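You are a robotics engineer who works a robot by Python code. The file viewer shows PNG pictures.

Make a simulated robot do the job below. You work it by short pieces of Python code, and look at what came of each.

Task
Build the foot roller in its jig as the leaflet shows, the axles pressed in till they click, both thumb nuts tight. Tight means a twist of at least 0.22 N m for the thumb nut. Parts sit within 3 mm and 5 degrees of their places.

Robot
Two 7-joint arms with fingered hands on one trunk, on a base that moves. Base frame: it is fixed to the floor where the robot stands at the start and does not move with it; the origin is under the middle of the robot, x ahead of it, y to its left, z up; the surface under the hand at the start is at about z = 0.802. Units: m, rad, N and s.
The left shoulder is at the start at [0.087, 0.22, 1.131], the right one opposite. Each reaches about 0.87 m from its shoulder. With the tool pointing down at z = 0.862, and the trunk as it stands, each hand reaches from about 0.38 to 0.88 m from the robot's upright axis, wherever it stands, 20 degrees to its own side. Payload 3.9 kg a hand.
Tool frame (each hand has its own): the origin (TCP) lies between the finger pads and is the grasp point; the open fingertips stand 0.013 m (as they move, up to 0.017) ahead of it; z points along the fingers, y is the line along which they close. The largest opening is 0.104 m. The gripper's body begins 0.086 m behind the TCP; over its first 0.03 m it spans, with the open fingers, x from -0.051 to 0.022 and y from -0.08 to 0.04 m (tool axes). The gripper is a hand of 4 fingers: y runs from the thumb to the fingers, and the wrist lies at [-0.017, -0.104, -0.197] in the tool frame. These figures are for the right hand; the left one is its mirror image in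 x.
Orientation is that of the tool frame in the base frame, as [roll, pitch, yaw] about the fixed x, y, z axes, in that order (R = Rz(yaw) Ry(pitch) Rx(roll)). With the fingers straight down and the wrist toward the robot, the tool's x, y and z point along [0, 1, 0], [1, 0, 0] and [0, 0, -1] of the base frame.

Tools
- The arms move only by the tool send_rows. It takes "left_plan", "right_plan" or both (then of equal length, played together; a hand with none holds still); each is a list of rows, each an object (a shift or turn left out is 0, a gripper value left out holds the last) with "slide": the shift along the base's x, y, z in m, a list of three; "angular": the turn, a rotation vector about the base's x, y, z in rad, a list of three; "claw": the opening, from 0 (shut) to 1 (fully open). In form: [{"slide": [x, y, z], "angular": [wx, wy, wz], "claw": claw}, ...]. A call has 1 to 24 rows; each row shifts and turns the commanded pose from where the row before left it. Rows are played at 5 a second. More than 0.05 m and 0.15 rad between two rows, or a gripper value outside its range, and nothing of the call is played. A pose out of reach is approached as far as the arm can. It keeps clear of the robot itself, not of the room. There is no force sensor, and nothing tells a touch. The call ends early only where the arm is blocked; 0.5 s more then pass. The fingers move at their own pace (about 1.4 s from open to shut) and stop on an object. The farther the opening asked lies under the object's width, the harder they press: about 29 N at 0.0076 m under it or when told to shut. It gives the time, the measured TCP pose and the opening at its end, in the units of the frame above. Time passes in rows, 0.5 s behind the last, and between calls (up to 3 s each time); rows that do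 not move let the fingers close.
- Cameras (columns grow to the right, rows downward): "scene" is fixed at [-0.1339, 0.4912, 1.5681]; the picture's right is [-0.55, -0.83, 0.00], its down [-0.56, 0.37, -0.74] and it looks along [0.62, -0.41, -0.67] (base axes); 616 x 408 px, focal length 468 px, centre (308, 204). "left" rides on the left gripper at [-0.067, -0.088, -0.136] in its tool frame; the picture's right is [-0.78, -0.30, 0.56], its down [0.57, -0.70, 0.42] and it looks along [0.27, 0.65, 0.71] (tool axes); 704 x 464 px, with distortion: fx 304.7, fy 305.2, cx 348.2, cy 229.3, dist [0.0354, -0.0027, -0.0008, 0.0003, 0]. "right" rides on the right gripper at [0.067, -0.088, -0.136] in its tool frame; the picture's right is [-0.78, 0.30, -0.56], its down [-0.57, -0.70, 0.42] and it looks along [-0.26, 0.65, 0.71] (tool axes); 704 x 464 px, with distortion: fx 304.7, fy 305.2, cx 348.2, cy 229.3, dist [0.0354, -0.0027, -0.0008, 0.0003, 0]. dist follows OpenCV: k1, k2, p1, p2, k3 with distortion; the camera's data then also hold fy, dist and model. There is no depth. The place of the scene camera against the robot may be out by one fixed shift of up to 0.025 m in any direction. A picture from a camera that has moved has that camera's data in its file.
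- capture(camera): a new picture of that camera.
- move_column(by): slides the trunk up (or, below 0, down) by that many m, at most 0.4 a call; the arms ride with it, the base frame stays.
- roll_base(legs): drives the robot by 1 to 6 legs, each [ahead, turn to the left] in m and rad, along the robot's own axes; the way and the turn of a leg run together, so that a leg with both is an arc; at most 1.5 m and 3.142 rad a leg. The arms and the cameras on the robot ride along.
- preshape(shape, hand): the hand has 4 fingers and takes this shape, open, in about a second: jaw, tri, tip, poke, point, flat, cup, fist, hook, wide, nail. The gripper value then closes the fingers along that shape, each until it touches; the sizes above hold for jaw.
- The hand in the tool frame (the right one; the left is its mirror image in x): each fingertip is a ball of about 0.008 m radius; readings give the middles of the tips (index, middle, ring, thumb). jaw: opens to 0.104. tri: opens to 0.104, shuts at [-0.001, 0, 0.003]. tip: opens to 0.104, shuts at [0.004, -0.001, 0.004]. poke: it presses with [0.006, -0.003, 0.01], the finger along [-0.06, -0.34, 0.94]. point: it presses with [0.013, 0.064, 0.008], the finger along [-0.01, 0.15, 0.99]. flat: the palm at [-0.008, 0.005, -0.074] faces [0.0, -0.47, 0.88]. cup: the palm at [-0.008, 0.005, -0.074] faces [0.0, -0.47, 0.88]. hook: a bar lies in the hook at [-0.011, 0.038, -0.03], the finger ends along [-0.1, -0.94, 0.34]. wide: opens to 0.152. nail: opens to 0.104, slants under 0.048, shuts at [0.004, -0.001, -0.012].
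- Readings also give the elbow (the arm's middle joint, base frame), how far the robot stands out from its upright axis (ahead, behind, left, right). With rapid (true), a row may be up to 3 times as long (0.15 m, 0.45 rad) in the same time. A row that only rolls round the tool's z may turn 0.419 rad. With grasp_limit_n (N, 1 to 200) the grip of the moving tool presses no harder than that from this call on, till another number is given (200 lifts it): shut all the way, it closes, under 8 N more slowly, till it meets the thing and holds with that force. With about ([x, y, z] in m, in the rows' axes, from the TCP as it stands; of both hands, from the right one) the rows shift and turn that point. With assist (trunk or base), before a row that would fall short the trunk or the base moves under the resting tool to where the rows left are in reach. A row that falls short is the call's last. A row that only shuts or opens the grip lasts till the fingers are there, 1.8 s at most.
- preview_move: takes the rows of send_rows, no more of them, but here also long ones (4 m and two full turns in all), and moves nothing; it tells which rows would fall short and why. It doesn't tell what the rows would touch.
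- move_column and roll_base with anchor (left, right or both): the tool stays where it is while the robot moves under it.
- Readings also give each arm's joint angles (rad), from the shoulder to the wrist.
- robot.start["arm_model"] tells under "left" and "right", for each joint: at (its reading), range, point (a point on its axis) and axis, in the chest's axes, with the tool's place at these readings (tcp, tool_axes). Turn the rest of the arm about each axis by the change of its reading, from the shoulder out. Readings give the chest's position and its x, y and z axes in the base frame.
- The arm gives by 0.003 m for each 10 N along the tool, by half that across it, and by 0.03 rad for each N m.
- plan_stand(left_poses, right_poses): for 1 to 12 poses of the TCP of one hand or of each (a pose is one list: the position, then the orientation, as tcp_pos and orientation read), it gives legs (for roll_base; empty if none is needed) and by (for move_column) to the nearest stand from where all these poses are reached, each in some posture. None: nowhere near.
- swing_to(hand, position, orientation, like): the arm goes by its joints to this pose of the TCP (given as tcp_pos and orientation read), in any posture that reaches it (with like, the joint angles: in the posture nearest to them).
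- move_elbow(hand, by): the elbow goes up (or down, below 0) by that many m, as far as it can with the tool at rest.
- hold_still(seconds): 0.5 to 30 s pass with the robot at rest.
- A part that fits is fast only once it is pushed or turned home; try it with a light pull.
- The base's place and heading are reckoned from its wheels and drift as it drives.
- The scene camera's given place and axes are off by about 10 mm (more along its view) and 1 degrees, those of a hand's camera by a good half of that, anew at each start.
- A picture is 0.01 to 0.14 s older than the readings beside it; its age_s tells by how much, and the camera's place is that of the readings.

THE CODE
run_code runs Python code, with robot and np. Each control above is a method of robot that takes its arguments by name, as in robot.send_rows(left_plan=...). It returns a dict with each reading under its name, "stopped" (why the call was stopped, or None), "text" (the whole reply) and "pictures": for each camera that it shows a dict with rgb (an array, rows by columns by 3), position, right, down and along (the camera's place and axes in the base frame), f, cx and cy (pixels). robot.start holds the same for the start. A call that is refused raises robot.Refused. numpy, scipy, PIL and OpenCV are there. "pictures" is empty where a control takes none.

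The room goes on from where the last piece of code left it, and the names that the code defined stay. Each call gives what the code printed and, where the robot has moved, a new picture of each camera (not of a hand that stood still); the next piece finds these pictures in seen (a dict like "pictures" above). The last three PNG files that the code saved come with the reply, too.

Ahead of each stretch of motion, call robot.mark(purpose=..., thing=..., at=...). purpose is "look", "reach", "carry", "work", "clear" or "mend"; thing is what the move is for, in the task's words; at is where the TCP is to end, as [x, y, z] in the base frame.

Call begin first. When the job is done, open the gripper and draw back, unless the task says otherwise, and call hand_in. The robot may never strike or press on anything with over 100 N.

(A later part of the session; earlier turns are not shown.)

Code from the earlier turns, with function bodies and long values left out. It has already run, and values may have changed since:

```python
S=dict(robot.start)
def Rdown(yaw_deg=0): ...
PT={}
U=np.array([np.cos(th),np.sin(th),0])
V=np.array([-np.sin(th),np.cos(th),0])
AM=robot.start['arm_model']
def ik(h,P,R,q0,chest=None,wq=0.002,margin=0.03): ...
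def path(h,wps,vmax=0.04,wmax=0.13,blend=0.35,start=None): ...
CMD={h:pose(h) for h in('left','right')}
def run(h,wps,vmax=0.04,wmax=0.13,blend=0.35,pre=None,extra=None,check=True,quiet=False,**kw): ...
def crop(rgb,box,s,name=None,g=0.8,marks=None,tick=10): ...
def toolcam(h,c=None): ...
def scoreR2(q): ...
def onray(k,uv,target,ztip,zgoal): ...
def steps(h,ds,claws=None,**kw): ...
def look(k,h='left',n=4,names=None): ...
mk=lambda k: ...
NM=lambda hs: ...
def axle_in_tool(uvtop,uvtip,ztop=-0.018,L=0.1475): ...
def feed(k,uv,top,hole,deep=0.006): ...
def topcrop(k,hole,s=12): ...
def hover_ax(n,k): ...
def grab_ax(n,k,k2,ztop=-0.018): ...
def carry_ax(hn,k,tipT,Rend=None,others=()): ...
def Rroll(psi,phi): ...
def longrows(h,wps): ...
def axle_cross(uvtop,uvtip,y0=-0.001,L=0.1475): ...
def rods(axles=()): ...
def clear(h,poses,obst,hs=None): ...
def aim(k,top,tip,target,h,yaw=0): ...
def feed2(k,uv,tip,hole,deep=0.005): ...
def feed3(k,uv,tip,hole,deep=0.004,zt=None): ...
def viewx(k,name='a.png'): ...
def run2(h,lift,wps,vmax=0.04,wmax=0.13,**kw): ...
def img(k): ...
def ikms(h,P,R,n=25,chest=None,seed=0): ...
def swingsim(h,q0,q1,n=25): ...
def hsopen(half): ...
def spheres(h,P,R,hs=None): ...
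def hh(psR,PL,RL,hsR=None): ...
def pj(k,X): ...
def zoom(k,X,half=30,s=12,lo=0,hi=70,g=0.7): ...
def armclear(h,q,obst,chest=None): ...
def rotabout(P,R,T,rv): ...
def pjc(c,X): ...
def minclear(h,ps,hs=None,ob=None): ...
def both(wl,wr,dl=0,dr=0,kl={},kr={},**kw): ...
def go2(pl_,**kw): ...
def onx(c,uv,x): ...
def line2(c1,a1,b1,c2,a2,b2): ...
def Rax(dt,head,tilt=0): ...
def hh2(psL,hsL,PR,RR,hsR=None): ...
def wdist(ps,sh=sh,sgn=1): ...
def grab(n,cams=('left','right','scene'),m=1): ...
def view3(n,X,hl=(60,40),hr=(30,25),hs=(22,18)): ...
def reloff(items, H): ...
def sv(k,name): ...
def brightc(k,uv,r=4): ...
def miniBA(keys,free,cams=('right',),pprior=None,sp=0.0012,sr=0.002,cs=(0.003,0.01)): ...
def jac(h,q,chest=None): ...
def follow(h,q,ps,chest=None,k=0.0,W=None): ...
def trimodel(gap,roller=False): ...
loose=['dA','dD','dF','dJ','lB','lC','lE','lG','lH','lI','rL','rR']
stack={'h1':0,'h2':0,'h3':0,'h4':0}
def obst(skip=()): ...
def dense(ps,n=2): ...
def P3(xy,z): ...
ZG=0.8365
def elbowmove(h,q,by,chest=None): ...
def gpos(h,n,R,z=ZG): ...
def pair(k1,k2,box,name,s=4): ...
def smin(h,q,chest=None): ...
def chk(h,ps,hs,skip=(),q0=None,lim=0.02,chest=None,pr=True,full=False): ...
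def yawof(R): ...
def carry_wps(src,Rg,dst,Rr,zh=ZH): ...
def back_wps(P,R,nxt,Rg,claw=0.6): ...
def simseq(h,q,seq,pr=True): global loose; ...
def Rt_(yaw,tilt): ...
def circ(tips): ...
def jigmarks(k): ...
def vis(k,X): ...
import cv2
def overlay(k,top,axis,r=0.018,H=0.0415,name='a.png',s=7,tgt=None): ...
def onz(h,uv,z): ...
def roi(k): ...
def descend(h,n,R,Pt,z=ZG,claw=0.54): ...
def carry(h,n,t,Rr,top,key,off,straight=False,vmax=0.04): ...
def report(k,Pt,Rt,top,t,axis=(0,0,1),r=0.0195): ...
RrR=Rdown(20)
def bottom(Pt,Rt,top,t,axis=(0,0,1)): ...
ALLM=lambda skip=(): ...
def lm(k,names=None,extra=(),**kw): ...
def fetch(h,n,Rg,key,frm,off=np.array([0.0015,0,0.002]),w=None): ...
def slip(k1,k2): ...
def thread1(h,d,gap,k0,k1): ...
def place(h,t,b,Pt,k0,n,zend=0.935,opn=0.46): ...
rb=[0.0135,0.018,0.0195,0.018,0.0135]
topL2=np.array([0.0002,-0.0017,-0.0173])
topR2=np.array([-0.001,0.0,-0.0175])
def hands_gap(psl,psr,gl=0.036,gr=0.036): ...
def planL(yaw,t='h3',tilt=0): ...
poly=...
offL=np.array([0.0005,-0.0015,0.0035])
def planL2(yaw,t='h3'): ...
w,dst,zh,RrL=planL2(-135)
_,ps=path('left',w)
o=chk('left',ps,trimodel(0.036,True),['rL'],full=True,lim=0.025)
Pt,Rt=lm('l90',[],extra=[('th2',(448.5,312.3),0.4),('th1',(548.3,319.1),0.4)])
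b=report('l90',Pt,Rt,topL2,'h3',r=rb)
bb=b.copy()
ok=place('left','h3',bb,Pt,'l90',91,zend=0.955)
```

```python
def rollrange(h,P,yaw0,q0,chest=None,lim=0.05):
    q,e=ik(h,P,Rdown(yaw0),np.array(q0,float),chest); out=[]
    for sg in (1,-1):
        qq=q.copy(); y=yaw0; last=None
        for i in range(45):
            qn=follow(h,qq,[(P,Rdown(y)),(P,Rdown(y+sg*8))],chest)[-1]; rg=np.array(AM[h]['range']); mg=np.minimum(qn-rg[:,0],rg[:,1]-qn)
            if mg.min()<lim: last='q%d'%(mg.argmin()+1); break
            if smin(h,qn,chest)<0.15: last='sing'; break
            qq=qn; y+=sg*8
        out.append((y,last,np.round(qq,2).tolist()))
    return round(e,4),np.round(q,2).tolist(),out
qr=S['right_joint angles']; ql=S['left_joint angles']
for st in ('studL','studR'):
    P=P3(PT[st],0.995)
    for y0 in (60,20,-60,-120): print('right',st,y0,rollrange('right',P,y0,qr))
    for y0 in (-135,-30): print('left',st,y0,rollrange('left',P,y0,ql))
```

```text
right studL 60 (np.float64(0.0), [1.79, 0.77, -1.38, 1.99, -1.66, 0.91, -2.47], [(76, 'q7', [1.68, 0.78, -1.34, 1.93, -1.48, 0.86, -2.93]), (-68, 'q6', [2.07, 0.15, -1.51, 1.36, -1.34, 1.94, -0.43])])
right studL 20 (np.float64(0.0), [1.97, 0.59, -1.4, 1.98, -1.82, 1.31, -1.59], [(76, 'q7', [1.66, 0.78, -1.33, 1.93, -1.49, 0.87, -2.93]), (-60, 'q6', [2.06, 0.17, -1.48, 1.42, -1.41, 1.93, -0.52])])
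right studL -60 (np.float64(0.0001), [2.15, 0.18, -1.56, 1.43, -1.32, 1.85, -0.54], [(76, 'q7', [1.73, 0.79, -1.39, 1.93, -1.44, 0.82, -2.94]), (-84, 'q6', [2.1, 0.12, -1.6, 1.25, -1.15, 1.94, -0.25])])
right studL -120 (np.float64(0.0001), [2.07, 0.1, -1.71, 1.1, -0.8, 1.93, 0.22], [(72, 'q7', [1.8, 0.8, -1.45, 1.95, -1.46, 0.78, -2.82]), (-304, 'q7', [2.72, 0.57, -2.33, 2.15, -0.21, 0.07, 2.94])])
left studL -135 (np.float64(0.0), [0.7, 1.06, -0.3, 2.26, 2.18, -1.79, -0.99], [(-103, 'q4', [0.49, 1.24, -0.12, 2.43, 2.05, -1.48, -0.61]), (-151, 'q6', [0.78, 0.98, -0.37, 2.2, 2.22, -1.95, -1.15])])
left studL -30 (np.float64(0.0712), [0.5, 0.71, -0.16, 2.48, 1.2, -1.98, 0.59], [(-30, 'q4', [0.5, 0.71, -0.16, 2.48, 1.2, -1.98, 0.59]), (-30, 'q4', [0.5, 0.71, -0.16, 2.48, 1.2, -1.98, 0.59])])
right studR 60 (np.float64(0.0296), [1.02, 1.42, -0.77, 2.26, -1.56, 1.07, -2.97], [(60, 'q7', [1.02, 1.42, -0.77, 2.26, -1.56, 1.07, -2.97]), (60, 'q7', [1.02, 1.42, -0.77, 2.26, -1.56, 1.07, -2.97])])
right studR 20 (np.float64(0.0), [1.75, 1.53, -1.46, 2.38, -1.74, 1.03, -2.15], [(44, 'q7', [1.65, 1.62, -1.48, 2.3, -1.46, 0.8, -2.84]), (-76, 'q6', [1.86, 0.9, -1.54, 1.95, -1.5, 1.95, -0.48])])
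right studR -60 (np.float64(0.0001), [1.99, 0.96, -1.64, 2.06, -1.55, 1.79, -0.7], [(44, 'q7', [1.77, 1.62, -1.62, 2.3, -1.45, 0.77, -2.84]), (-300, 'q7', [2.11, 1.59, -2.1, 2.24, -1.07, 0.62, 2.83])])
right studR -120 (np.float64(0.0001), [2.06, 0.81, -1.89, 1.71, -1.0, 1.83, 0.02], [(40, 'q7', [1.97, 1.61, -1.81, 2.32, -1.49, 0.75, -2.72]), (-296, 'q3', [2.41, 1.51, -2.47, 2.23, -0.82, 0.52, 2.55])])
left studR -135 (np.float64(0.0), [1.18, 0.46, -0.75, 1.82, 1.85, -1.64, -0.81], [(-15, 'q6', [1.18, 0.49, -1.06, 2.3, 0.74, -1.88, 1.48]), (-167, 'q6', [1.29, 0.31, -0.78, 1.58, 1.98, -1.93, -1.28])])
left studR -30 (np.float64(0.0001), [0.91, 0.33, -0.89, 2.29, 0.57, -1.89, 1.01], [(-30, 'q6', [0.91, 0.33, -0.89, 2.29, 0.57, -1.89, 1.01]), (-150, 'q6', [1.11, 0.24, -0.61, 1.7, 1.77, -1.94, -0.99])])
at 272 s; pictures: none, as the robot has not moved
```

```python
def seen_by(h,P,R,names):
    tc=toolcam(h); out={}
    for n in names:
        X=R.inv().apply(PT[n]-P); uv=pjc(tc,X)[0]; dep=(X-tc['position'])@tc['along']
        u_=uv[0] if h=='left' else 704-uv[0]
        if dep>0 and 0<uv[0]<704 and 0<uv[1]<464: out[n]=(np.round(uv).astype(int).tolist(),'HID' if cv2.pointPolygonTest(poly,(float(u_),float(uv[1])),False)>=0 else '')
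    return out
P,R=CMD['left']
for park,yaw in (((0.36,0.35,0.885),-100),((0.36,0.35,0.885),-75),((0.36,0.35,0.885),-60),((0.34,0.37,0.87),-60),((0.34,0.37,0.87),-45)):
    f=lambda a: Rdown(-135+(yaw+135)*a)
    wl=[(P3(P,0.995),R,0.46),(P3(P+0.04*U+0.04*V,1.022),f(0.1),0.46),(np.array([0.43,0.18,1.01]),f(0.5),0.46),(np.array([0.385,0.30,0.94]),f(0.85),0.46),(np.array(park),Rdown(yaw),0.46)]
    _,psl=path('left',wl); chk('left',psl,trimodel(0.048),['sth3'],lim=0.02)
    print(seen_by('left',np.array(park),Rdown(yaw),['studL','th1','th2','th3','th4','studR','h1','h4']))
offR=np.array([0.002,-0.001,0.002])
P,R=CMD['right']; dst=PT['h2']-RrR.apply([topR2[0],topR2[1],0])-offR; zh=0.968+0.011+(topR2[2]+0.0415)-offR[2]
wr=carry_wps(P,R,dst,RrR,zh); print([np.round(x[0],3) for x in wr])
_,psr=path('right',wr); chk('right',psr,trimodel(0.036,True),['rR'],lim=0.03)
for d in (0,3,5): print(d,hands_gap(psl,[psr[0]]*d+psr,gl=0.048))
```

```text
l 13 rows mg 0.25 q6 @ 3 err 0.0 sig 0.288 fore (0.095, 'studL') {'h3': (0.018, 5), 'h4': (0.008, 9)} [-0.3, 1.3, 0.35, 2.14, 2.02, -1.59, -1.3] E [0.05, 0.5, 1.06]
{'studL': ([165, 66], ''), 'th1': ([178, 78], ''), 'th2': ([170, 74], ''), 'th3': ([163, 70], ''), 'th4': ([157, 66], ''), 'studR': ([137, 51], ''), 'h1': ([281, 163], 'HID'), 'h4': ([244, 137], '')}
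l 13 rows mg 0.24 q4 @ 11 err 0.0 sig 0.28 fore (0.095, 'studL') {'h3': (0.018, 5), 'h4': (0.008, 9)} [-0.48, 1.17, 0.52, 2.27, 1.86, -1.42, -0.95] E [0.0, 0.49, 1.04]
{'h1': ([348, 105], ''), 'h4': ([323, 58], '')}
l 14 rows mg 0.15 q4 @ 12 err 0.0 sig 0.282 fore (0.094, 'studL') {'h3': (0.018, 5), 'h4': (0.008, 9)} [-0.57, 1.09, 0.58, 2.36, 1.72, -1.32, -0.71] E [-0.03, 0.48, 1.03]
{'h1': ([399, 74], ''), 'h4': ([386, 10], '')}
l 15 rows mg 0.15 q4 @ 12 err 0.0 sig 0.284 fore (0.094, 'studL') {'h3': (0.018, 5), 'h4': (0.008, 9)} [-0.65, 1.02, 0.62, 2.35, 1.71, -1.35, -0.8] E [-0.05, 0.47, 1.02]
{'h1': ([378, 59], '')}
l 16 rows mg 0.06 q4 @ 13 err 0.0 sig 0.27 fore (0.095, 'studL') {'h3': (0.018, 5), 'h4': (0.008, 9)} [-0.72, 0.94, 0.63, 2.44, 1.54, -1.25, -0.56] E [-0.07, 0.45, 1.02]
{'h1': ([443, 25], '')}
[array([ 0.473, -0.167,  0.892]), array([ 0.502, -0.044,  0.985]), array([0.434, 0.06 , 1.013]), array([0.381, 0.049, 1.001])]
r 12 rows mg 0.3 q4 @ 1 err 0.0 sig 0.255 fore (0.105, 'studR') {'table': (-0.002, 26), 'postR': (0.028, 16), 'studR': (0.026, 17), 'h1': (0.026, 34), 'h2': (0.009, 28)} [1.9, 0.94, -1.4, 2.2, -1.81, 1.25, -1.71] E [0.32, -0.33, 1.28]
0 [0.074 0.068 0.066 0.071 0.071 0.075 0.075 0.078 0.085 0.093 0.097 0.118 0.149 0.179 0.209 0.24  0.256]
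3 [0.074 0.079 0.103 0.134 0.151 0.151 0.152 0.151 0.152 0.152 0.159 0.169 0.182 0.188 0.209 0.24  0.256]
5 [0.074 0.079 0.103 0.134 0.162 0.186 0.199 0.203 0.203 0.203 0.205 0.211 0.22  0.231 0.244 0.248 0.257 0.256]
at 272 s; pictures: none, as the robot has not moved
```

```python
P,R=CMD['left']; park=(0.365,0.355,0.885); yaw=-103
f=lambda a: Rdown(-135+(yaw+135)*a)
wl=[(P3(P,0.995),R,0.46),(P3(P+0.04*U+0.04*V,1.022),f(0.1),0.46),(np.array([0.43,0.18,1.01]),f(0.5),0.46),(np.array([0.385,0.30,0.94]),f(0.85),0.46),(np.array(park),Rdown(yaw),0.46)]
pl_=both(wl,wr,dr=3)
loose.remove('rR')
robot.mark(purpose='carry',thing='red roller',at=[float(PT['h2'][0]),float(PT['h2'][1]),0.94])
go2(pl_)
grab(92,('right','scene','left'),3); print(S['right_opening'],circ(np.array(S['right_fingertips'])))
Pt,Rt=lm('r92'); b=report('r92',Pt,Rt,topR2,'h2',r=rb)
```

```text
PREVIEW ['every row is in reach', 'left fingertips at the last pose, as now bent (base frame): [[0.348, 0.327, 0.884], [0.368, 0.323, 0.885], [0.395, 0.356, 0.943], [0.372, 0.388, 0.886]]', 'right fingertips at the last pose, as now bent (base frame): [[0.4, 0.066, 0.997], [0.406, 0.047, 0.997], [0.388, 0.02, 1.065], [0.357, 0.041, 0.998]]']
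stopped None t 274.9
left [0.3635 0.356  0.8875] err [-1.5  1.   2.5] [-0.001 -0.005 -0.001] 0.048 [-0.253, 1.292, 0.319, 2.108, 2.018, -1.637, -1.347]
right [0.3813 0.0492 1.0022] err [ 0.8 -0.1  1.2] [-0.    -0.003 -0.002] 0.0307 [1.869, 0.934, -1.386, 2.204, -1.826, 1.265, -1.714]
0.0307 (array([0.0005, 0.    ]), np.float64(0.02505653817770889))
r92 ['nutL', 'ab2', 'ab3', 'ab4', 'railN', 'dia2', 'dia3'] maxres 0.73 true-cmd [ 3.4 -1.8  3.1] [ 0.0015 -0.0041  0.0031]
bottom - axle top [ 1.5 -0.7 12.5] lean deg [-0.2 -0.1]
at 275 s; pictures: scene, right, left, a.png, b.png, c.png
```

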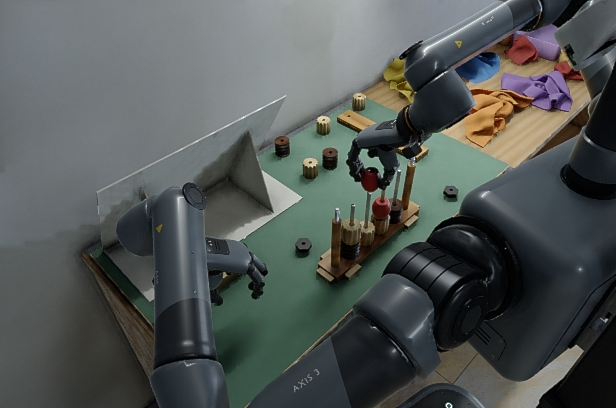

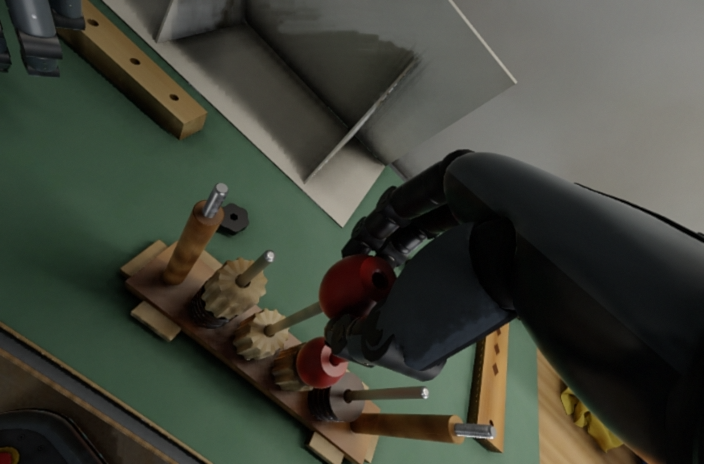

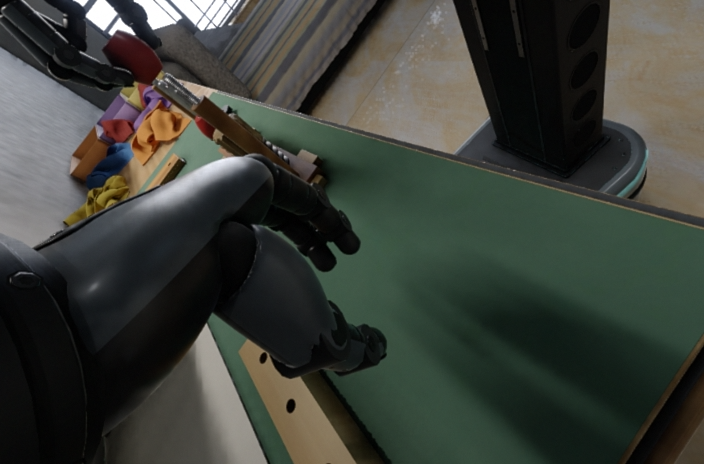

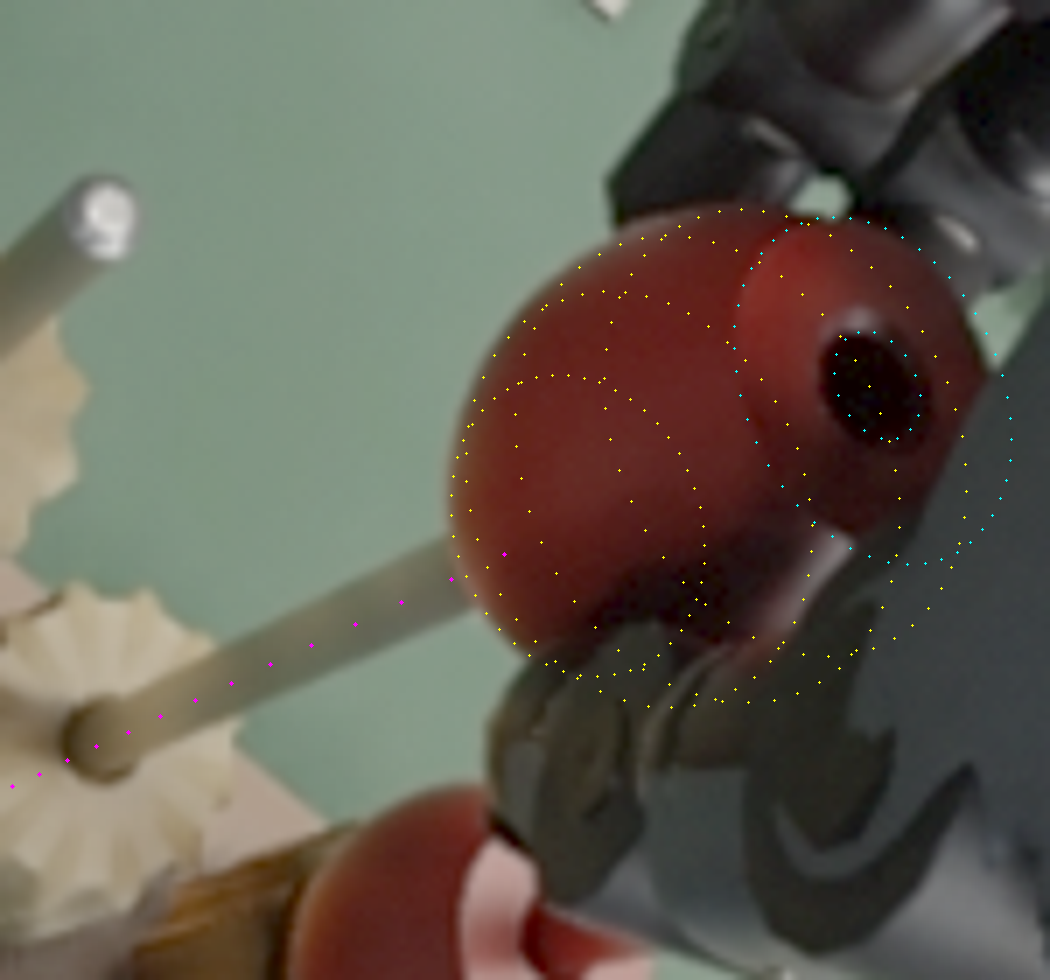

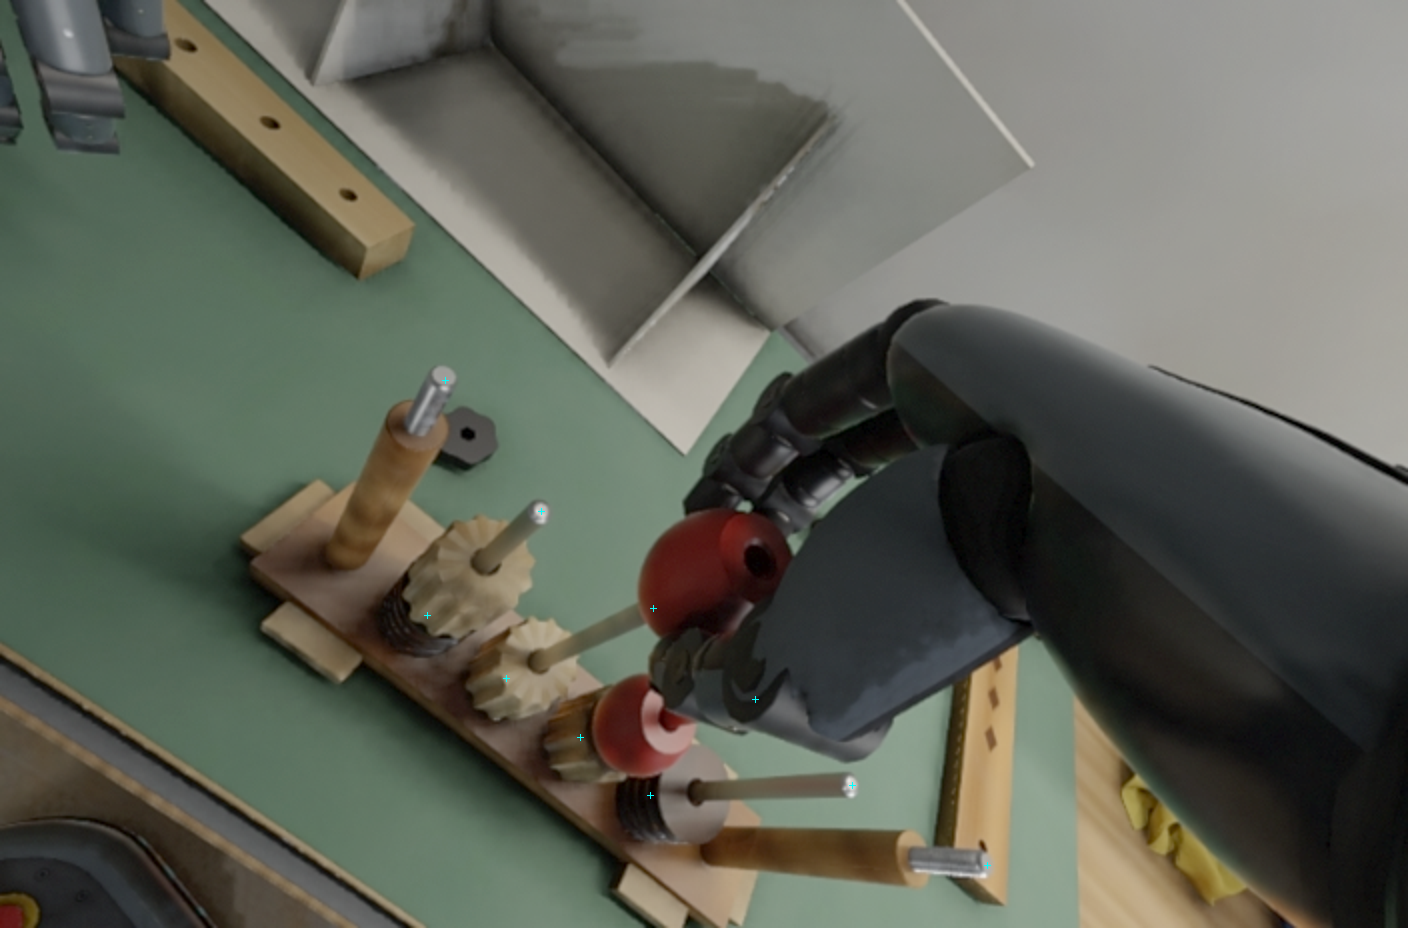

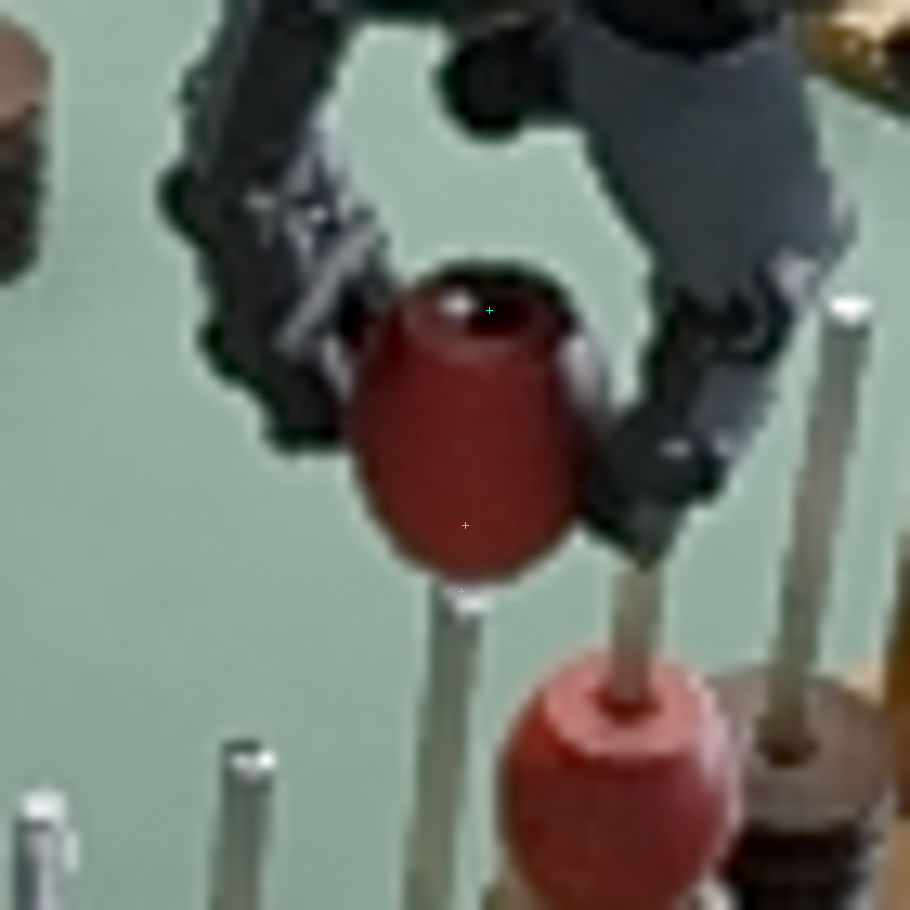

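```python
bb=np.array([0.0012,-0.001,b[2]-0.0008])
ok=place('right','h2',bb,Pt,'r92',93,zend=0.942); print(ok,stack)
crop(img('r93a'),(150,180,520,450),3,'a.png',g=0.65)
if ok: crop(img('r93c'),(150,180,520,450),3,'b.png',g=0.65)
```

```text
err mm [ 2.2 -0.3  1.4] rot [-0.001 -0.001  0.   ] pos [0.3815 0.05   0.9777] open 0.0316 None 276.4
slip (-1, 0, 0.97)
err mm [ 1.5 -0.8  2. ] rot [-0.    -0.002  0.   ] pos [0.3808 0.0495 0.9409] open 0.031 None 277.7
opening 0.0475 tips [[0.0097, 0.0321, 0.0052], [-0.0106, 0.0322, 0.0045], [-0.0293, -0.0077, -0.0551], [0.0008, -0.0335, 0.0031]] err [0.6 1.2 0.9] None 279.1
True {'h1': 2, 'h2': 2, 'h3': 2, 'h4': 1}
at 279 s; pictures: scene, right, a.png, b.png
```

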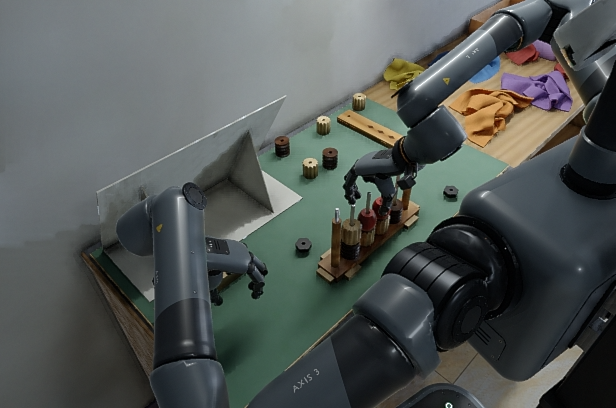

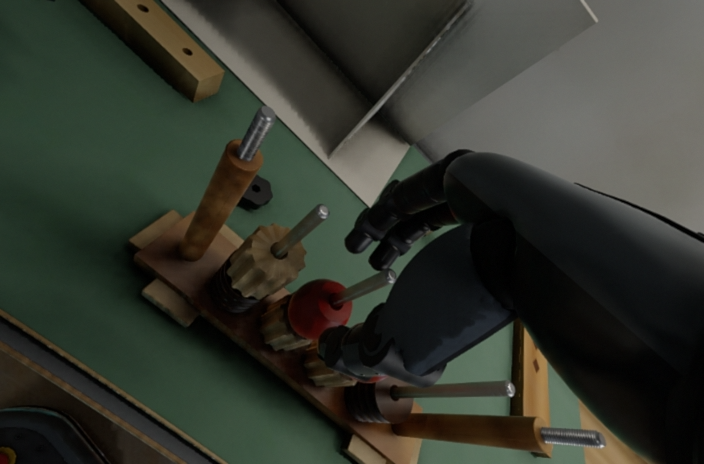

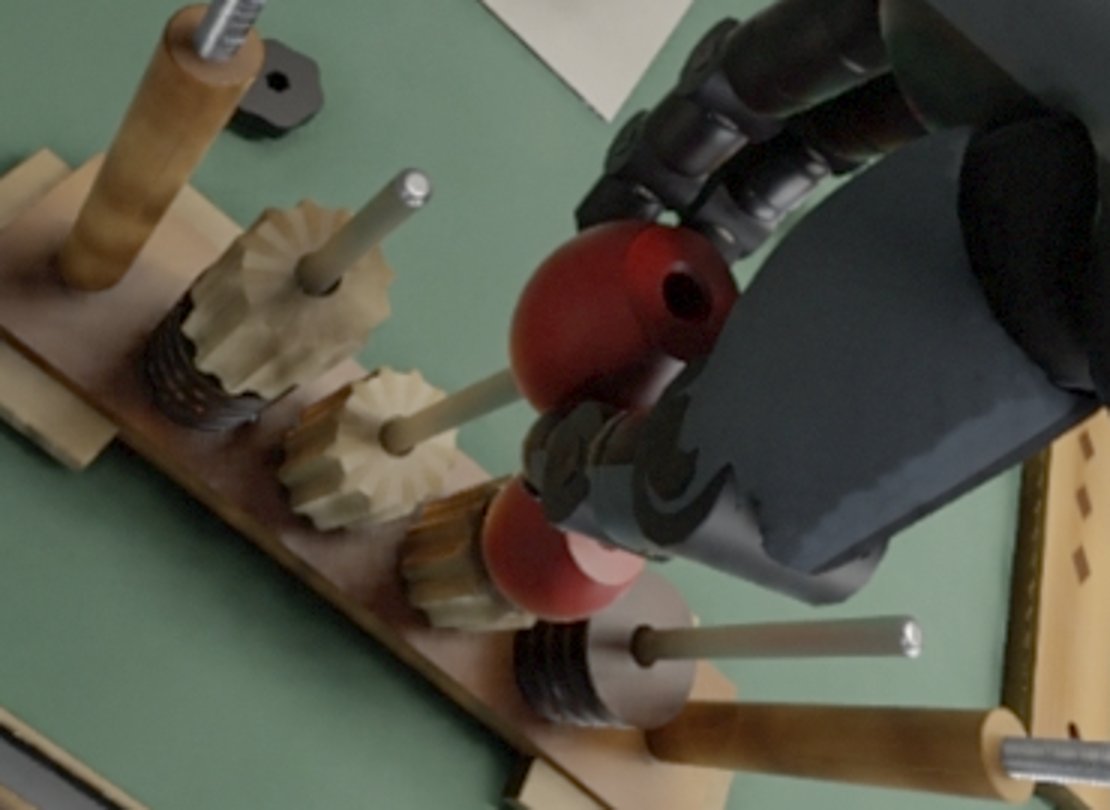

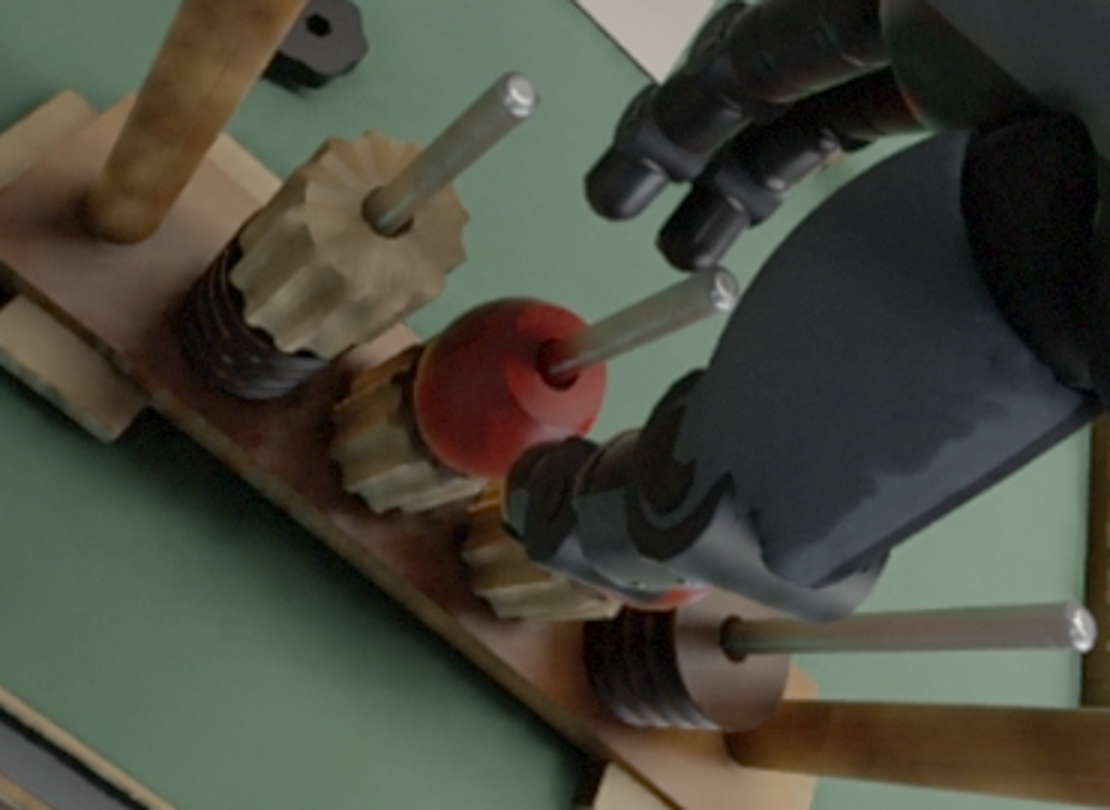

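```python
def dry(n,Rg,t,Rr,frm,start=None,q0=None,off=np.array([0.0015,0,0.002]),zend=0.955,lim=0.02,chest=None):
    P,R=CMD['right'] if start is None else start
    w=back_wps(P,R,PT[n]-off,Rg,0.58); w[-1]=(P3(w[-1][0],0.879),Rg,0.58)
    _,ps=path('right',w,start=(P,R)); q=chk('right',ps,trimodel(0.055),[frm,'st'+frm],q0,lim=lim,chest=chest)
    _,p2=path('right',[(P3(w[-1][0],ZG),Rg,0.58)],start=ps[-1]); q=chk('right',p2,trimodel(0.056),[n],q,lim=lim,chest=chest)
    w=carry_wps(p2[-1][0],Rg,PT[t],Rr,1.002); _,p3=path('right',w,start=p2[-1]); q=chk('right',p3,trimodel(0.036,True),[n],q,lim=lim,chest=chest)
    _,p4=path('right',[(P3(PT[t],zend),Rr,0)],start=p3[-1]); q=chk('right',p4,trimodel(0.047),[n,t],q,lim=lim,chest=chest)
    return p4[-1],q
for yg in (0,-15,15):
    print(yg); st,q=dry('lC',Rdown(yg),'h4',Rdown(22),'h2')
```

```text
0
r 11 rows mg 0.29 q4 @ 0 err 0.0 sig 0.342 fore (0.075, 'plate') {'h3': (0.011, 11), 'lC': (0.019, 0)} [1.6, 0.64, -1.57, 1.32, -1.99, 1.02, -1.94] E [0.37, -0.28, 1.18]
r 2 rows mg 0.82 q5 @ 1 err 0.0 sig 0.326 fore (0.068, 'studR') {'dD': (0.016, 10)} [1.55, 0.6, -1.6, 1.28, -2.05, 0.97, -1.9] E [0.38, -0.27, 1.16]
r 10 rows mg 0.17 q4 @ 9 err 0.0 sig 0.337 fore (0.078, 'studR') {'h4': (0.011, 38), 'dD': (0.016, 10)} [1.78, 1.36, -1.42, 2.35, -1.76, 1.1, -2.03] E [0.25, -0.43, 1.26]
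r 2 rows mg 0.14 q4 @ 1 err 0.0 sig 0.342 fore (0.145, 'studR') {'studR': (0.006, 11)} [1.7, 1.31, -1.48, 2.37, -1.93, 1.06, -1.93] E [0.27, -0.43, 1.25]
-15
r 11 rows mg 0.29 q4 @ 0 err 0.0 sig 0.361 fore (0.058, 'plate') {'h3': (0.011, 11), 'lC': (0.019, 0)} [1.64, 0.56, -1.59, 1.26, -2.0, 1.19, -1.69] E [0.38, -0.25, 1.19]
r 2 rows mg 0.81 q5 @ 1 err 0.0 sig 0.349 fore (0.058, 'plate') {'dD': (0.011, 9)} [1.58, 0.51, -1.62, 1.21, -2.05, 1.13, -1.65] E [0.38, -0.25, 1.16]
r 10 rows mg 0.17 q4 @ 9 err 0.0 sig 0.359 fore (0.066, 'plate') {'h4': (0.011, 38), 'dD': (0.011, 9)} [1.79, 1.36, -1.43, 2.35, -1.76, 1.09, -2.03] E [0.25, -0.43, 1.27]
r 2 rows mg 0.14 q4 @ 1 err 0.0 sig 0.341 fore (0.145, 'studR') {'studR': (0.006, 11)} [1.71, 1.31, -1.49, 2.37, -1.93, 1.06, -1.93] E [0.27, -0.43, 1.25]
15
r 11 rows mg 0.29 q4 @ 0 err 0.0 sig 0.305 fore (0.091, 'plate') {'h3': (0.011, 11), 'lC': (0.019, 0)} [1.55, 0.71, -1.54, 1.33, -1.9, 0.87, -2.27] E [0.37, -0.3, 1.17]
r 2 rows mg 0.75 q7 @ 0 err 0.0 sig 0.285 fore (0.071, 'studR') {'dD': (0.018, 11)} [1.5, 0.66, -1.58, 1.29, -1.96, 0.81, -2.23] E [0.37, -0.29, 1.15]
r 10 rows mg 0.17 q4 @ 9 err 0.0 sig 0.296 fore (0.079, 'studR') {'h4': (0.011, 38), 'dD': (0.018, 11)} [1.77, 1.36, -1.41, 2.35, -1.77, 1.1, -2.03] E [0.25, -0.43, 1.26]
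r 2 rows mg 0.14 q4 @ 1 err 0.0 sig 0.342 fore (0.145, 'studR') {'studR': (0.006, 11)} [1.69, 1.31, -1.47, 2.37, -1.93, 1.07, -1.94] E [0.27, -0.43, 1.25]
at 279 s; pictures: none, as the robot has not moved
```

```python
top=fetch('right','lC',Rdown(8),94,'h2',off=np.array([0.002,-0.001,0.002])); print(top)
overlay('r94g',top,(0,0,1),r=0.0195,name='d.png')
robot.mark(purpose='carry',thing='light roller',at=[float(PT['h4'][0]),float(PT['h4'][1]),0.965])
k,Pt,Rt=carry('right','lC','h4',Rdown(22),top,95,np.array([0.0028,-0.0015,0.0025]))
b=report(k,Pt,Rt,top,'h4')
```

```text
r 11 rows mg 0.29 q4 @ 0 err 0.0 sig 0.323 fore (0.083, 'plate') {} [1.58, 0.68, -1.56, 1.33, -1.95, 0.94, -2.1] E [0.37, -0.29, 1.18]
r 2 rows mg 0.85 q5 @ 1 err 0.0 sig 0.305 fore (0.069, 'studR') {} [1.53, 0.63, -1.59, 1.29, -2.01, 0.89, -2.06] E [0.37, -0.28, 1.16]
11 rows; err mm [0.  1.4 0. ] rot [ 0.002  0.004 -0.003]
right [0.647  0.0169 0.879 ] [-3.138 -0.003  1.707] open 0.0589 q [1.574, 0.668, -1.548, 1.323, -1.953, 0.946, -2.105] elb [0.3692, -0.2897, 1.1786]
t 281.8 stopped None chest [0.0006, -0.0002, 1.1331]
r94h ['lC', 'dia1'] maxres 0.17 true-cmd [ 3.3 -0.2  0.4] [-0.0008  0.0021 -0.0007]
descend [ -1.9  -0.1 -42.9]
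None err [-0.6  1.6 -0.1] [ 0.003  0.002 -0.003]
opening 0.0327 tips [[0.0085, 0.0219, 0.0042], [-0.0108, 0.0231, 0.0038], [-0.0299, -0.007, -0.0597], [0.0002, -0.0263, 0.0026]] err [-0.6  1.7 -0.1] None 285.0
r94g ['dA'] maxres 0.05 true-cmd [2.3 0.1 1.5] [-0.001  -0.002  -0.0004]
circle (array([-0.0026, -0.001 ]), np.float64(0.02545442988127953))
[-0.0026 -0.001  -0.0159]
r 10 rows mg 0.16 q4 @ 9 err 0.0 sig 0.318 fore (0.076, 'studR') {'h4': (0.009, 26)} [1.77, 1.34, -1.4, 2.35, -1.77, 1.11, -2.01] E [0.26, -0.43, 1.26]
10 rows; err mm [ 1.8  2.4 -0.2] rot [ 0.002  0.003 -0.003]
right [ 0.4021 -0.0399  1.0019] [-3.14  -0.003  1.952] open 0.0322 q [1.801, 1.337, -1.428, 2.337, -1.759, 1.103, -2.005] elb [0.2561, -0.428, 1.2616]
t 287.5 stopped None chest [-0.0004, -0.0001, 1.1305]
0.0322 (array([-0.0026, -0.001 ]), np.float64(0.02545442988127953))
r95 ['dA', 'nutL', 'ab4', 'railN'] maxres 0.51 true-cmd [3.3 0.5 1.8] [ 0.003  -0.0021 -0.003 ]
bottom - axle top [ 0.5  2.  10.8] lean deg [-0.1 -0.2]
at 288 s; pictures: scene, right, a.png, b.png, c.png
```

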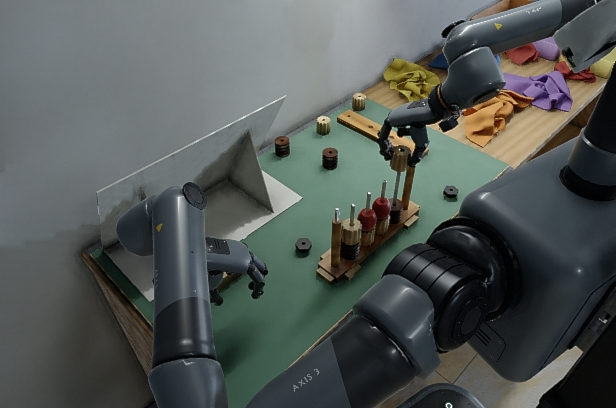

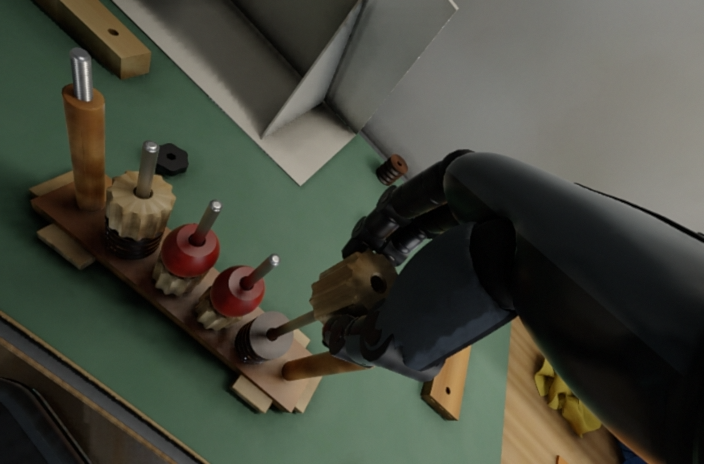

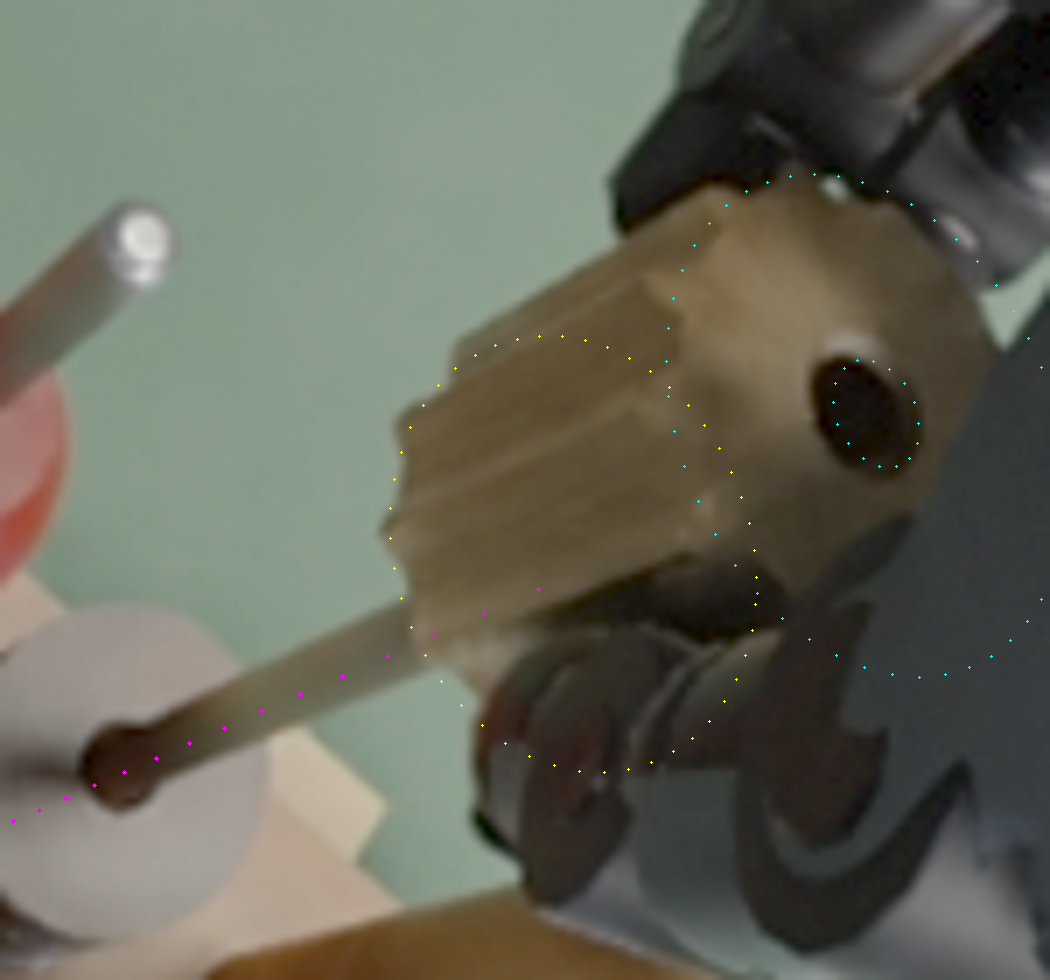

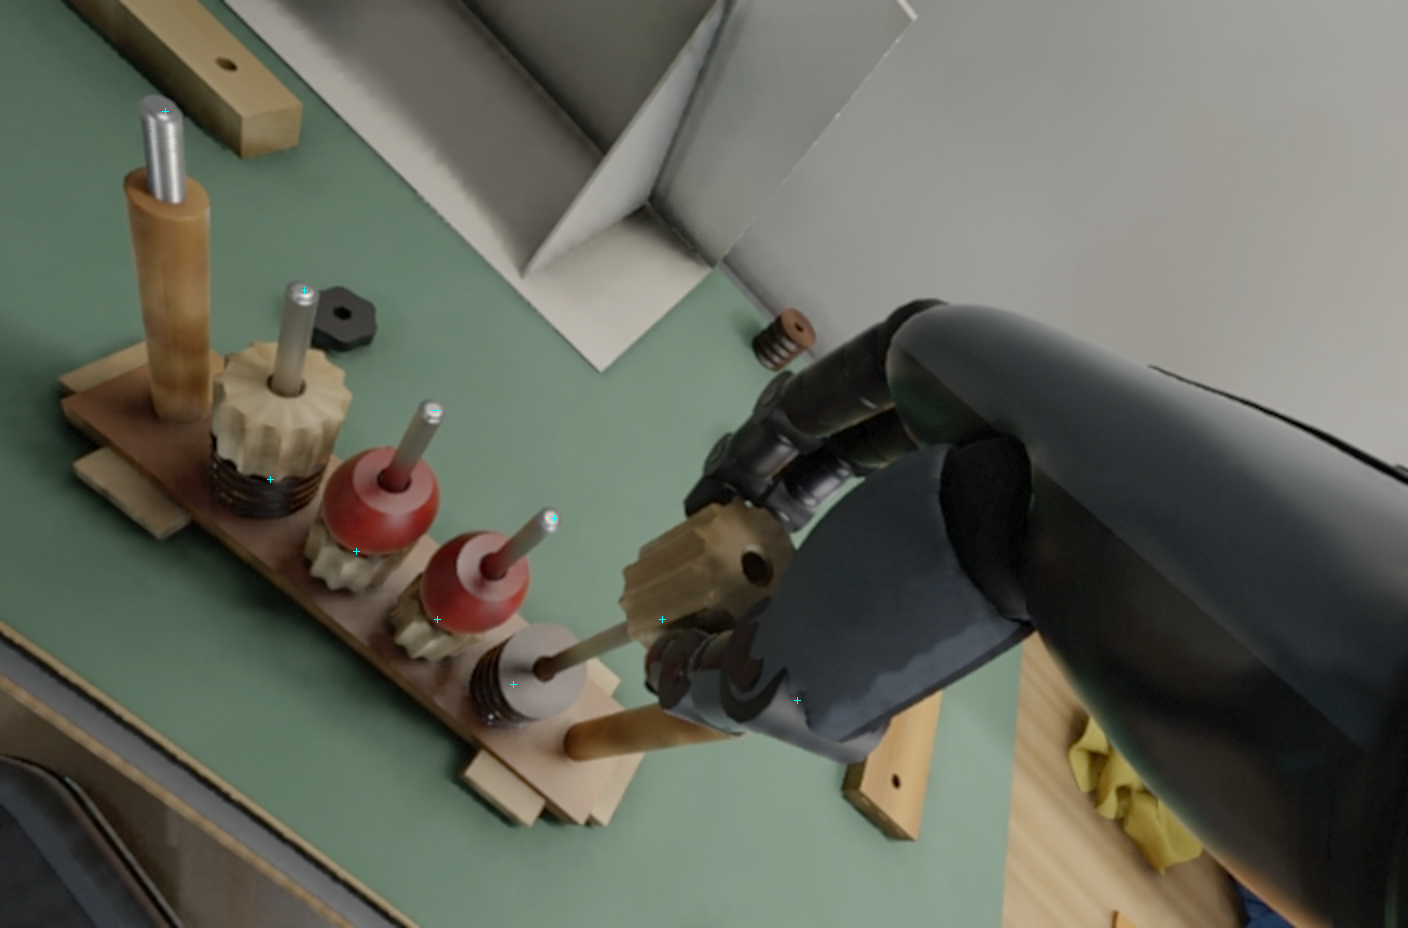

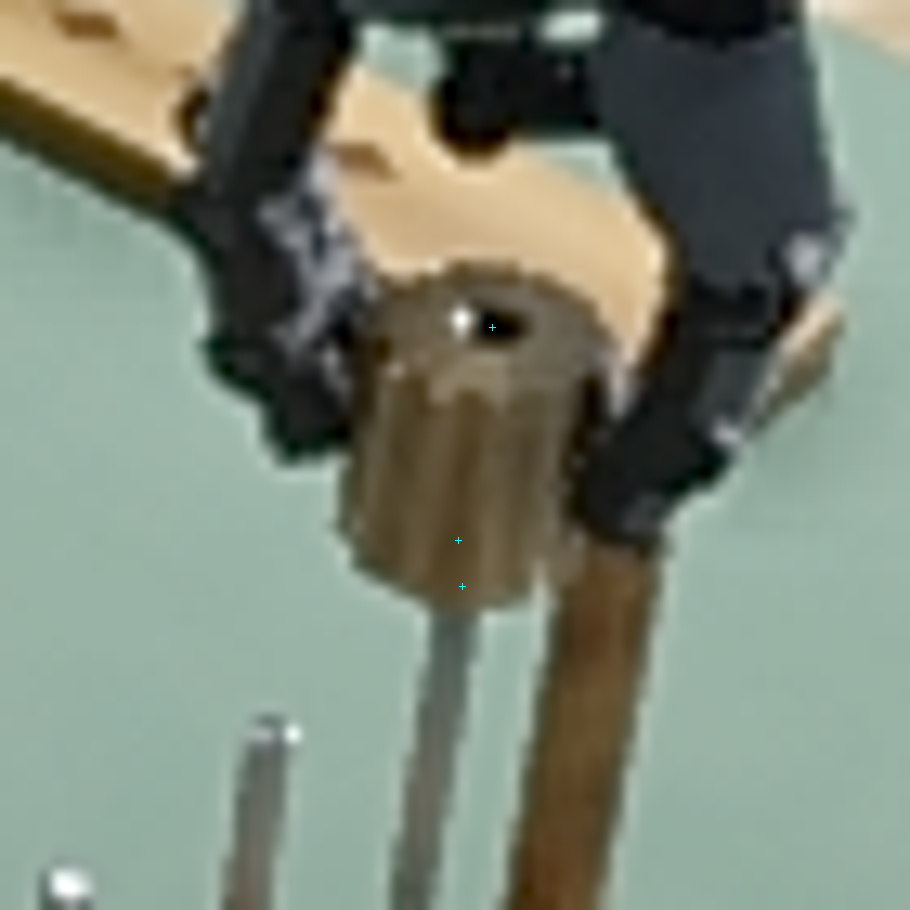

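```python
bb=np.array([0.0006,0.0017,b[2]-0.0008])
ok=place('right','h4',bb,Pt,'r95',96,zend=0.962); print(ok,stack)
crop(img('r96a'),(150,180,520,450),3,'a.png',g=0.65)
if ok: crop(img('r96c'),(150,180,520,450),3,'b.png',g=0.65)
```

```text
err mm [1.1 1.6 0.4] rot [ 0.002  0.004 -0.003] pos [ 0.4008 -0.0424  0.9795] open 0.0322 None 289.1
slip (0, 0, 0.97)
err mm [ 0.5  0.7 -0.4] rot [ 0.002  0.004 -0.003] pos [ 0.4002 -0.0433  0.9598] open 0.0322 None 289.9
opening 0.0472 tips [[0.0104, 0.0308, 0.0046], [-0.011, 0.0317, 0.0044], [-0.03, -0.0061, -0.0553], [0.0001, -0.0333, 0.0024]] err [1.1 2.8 0.7] None 291.2
True {'h1': 2, 'h2': 2, 'h3': 2, 'h4': 2}
at 291 s; pictures: scene, right, a.png, b.png
```

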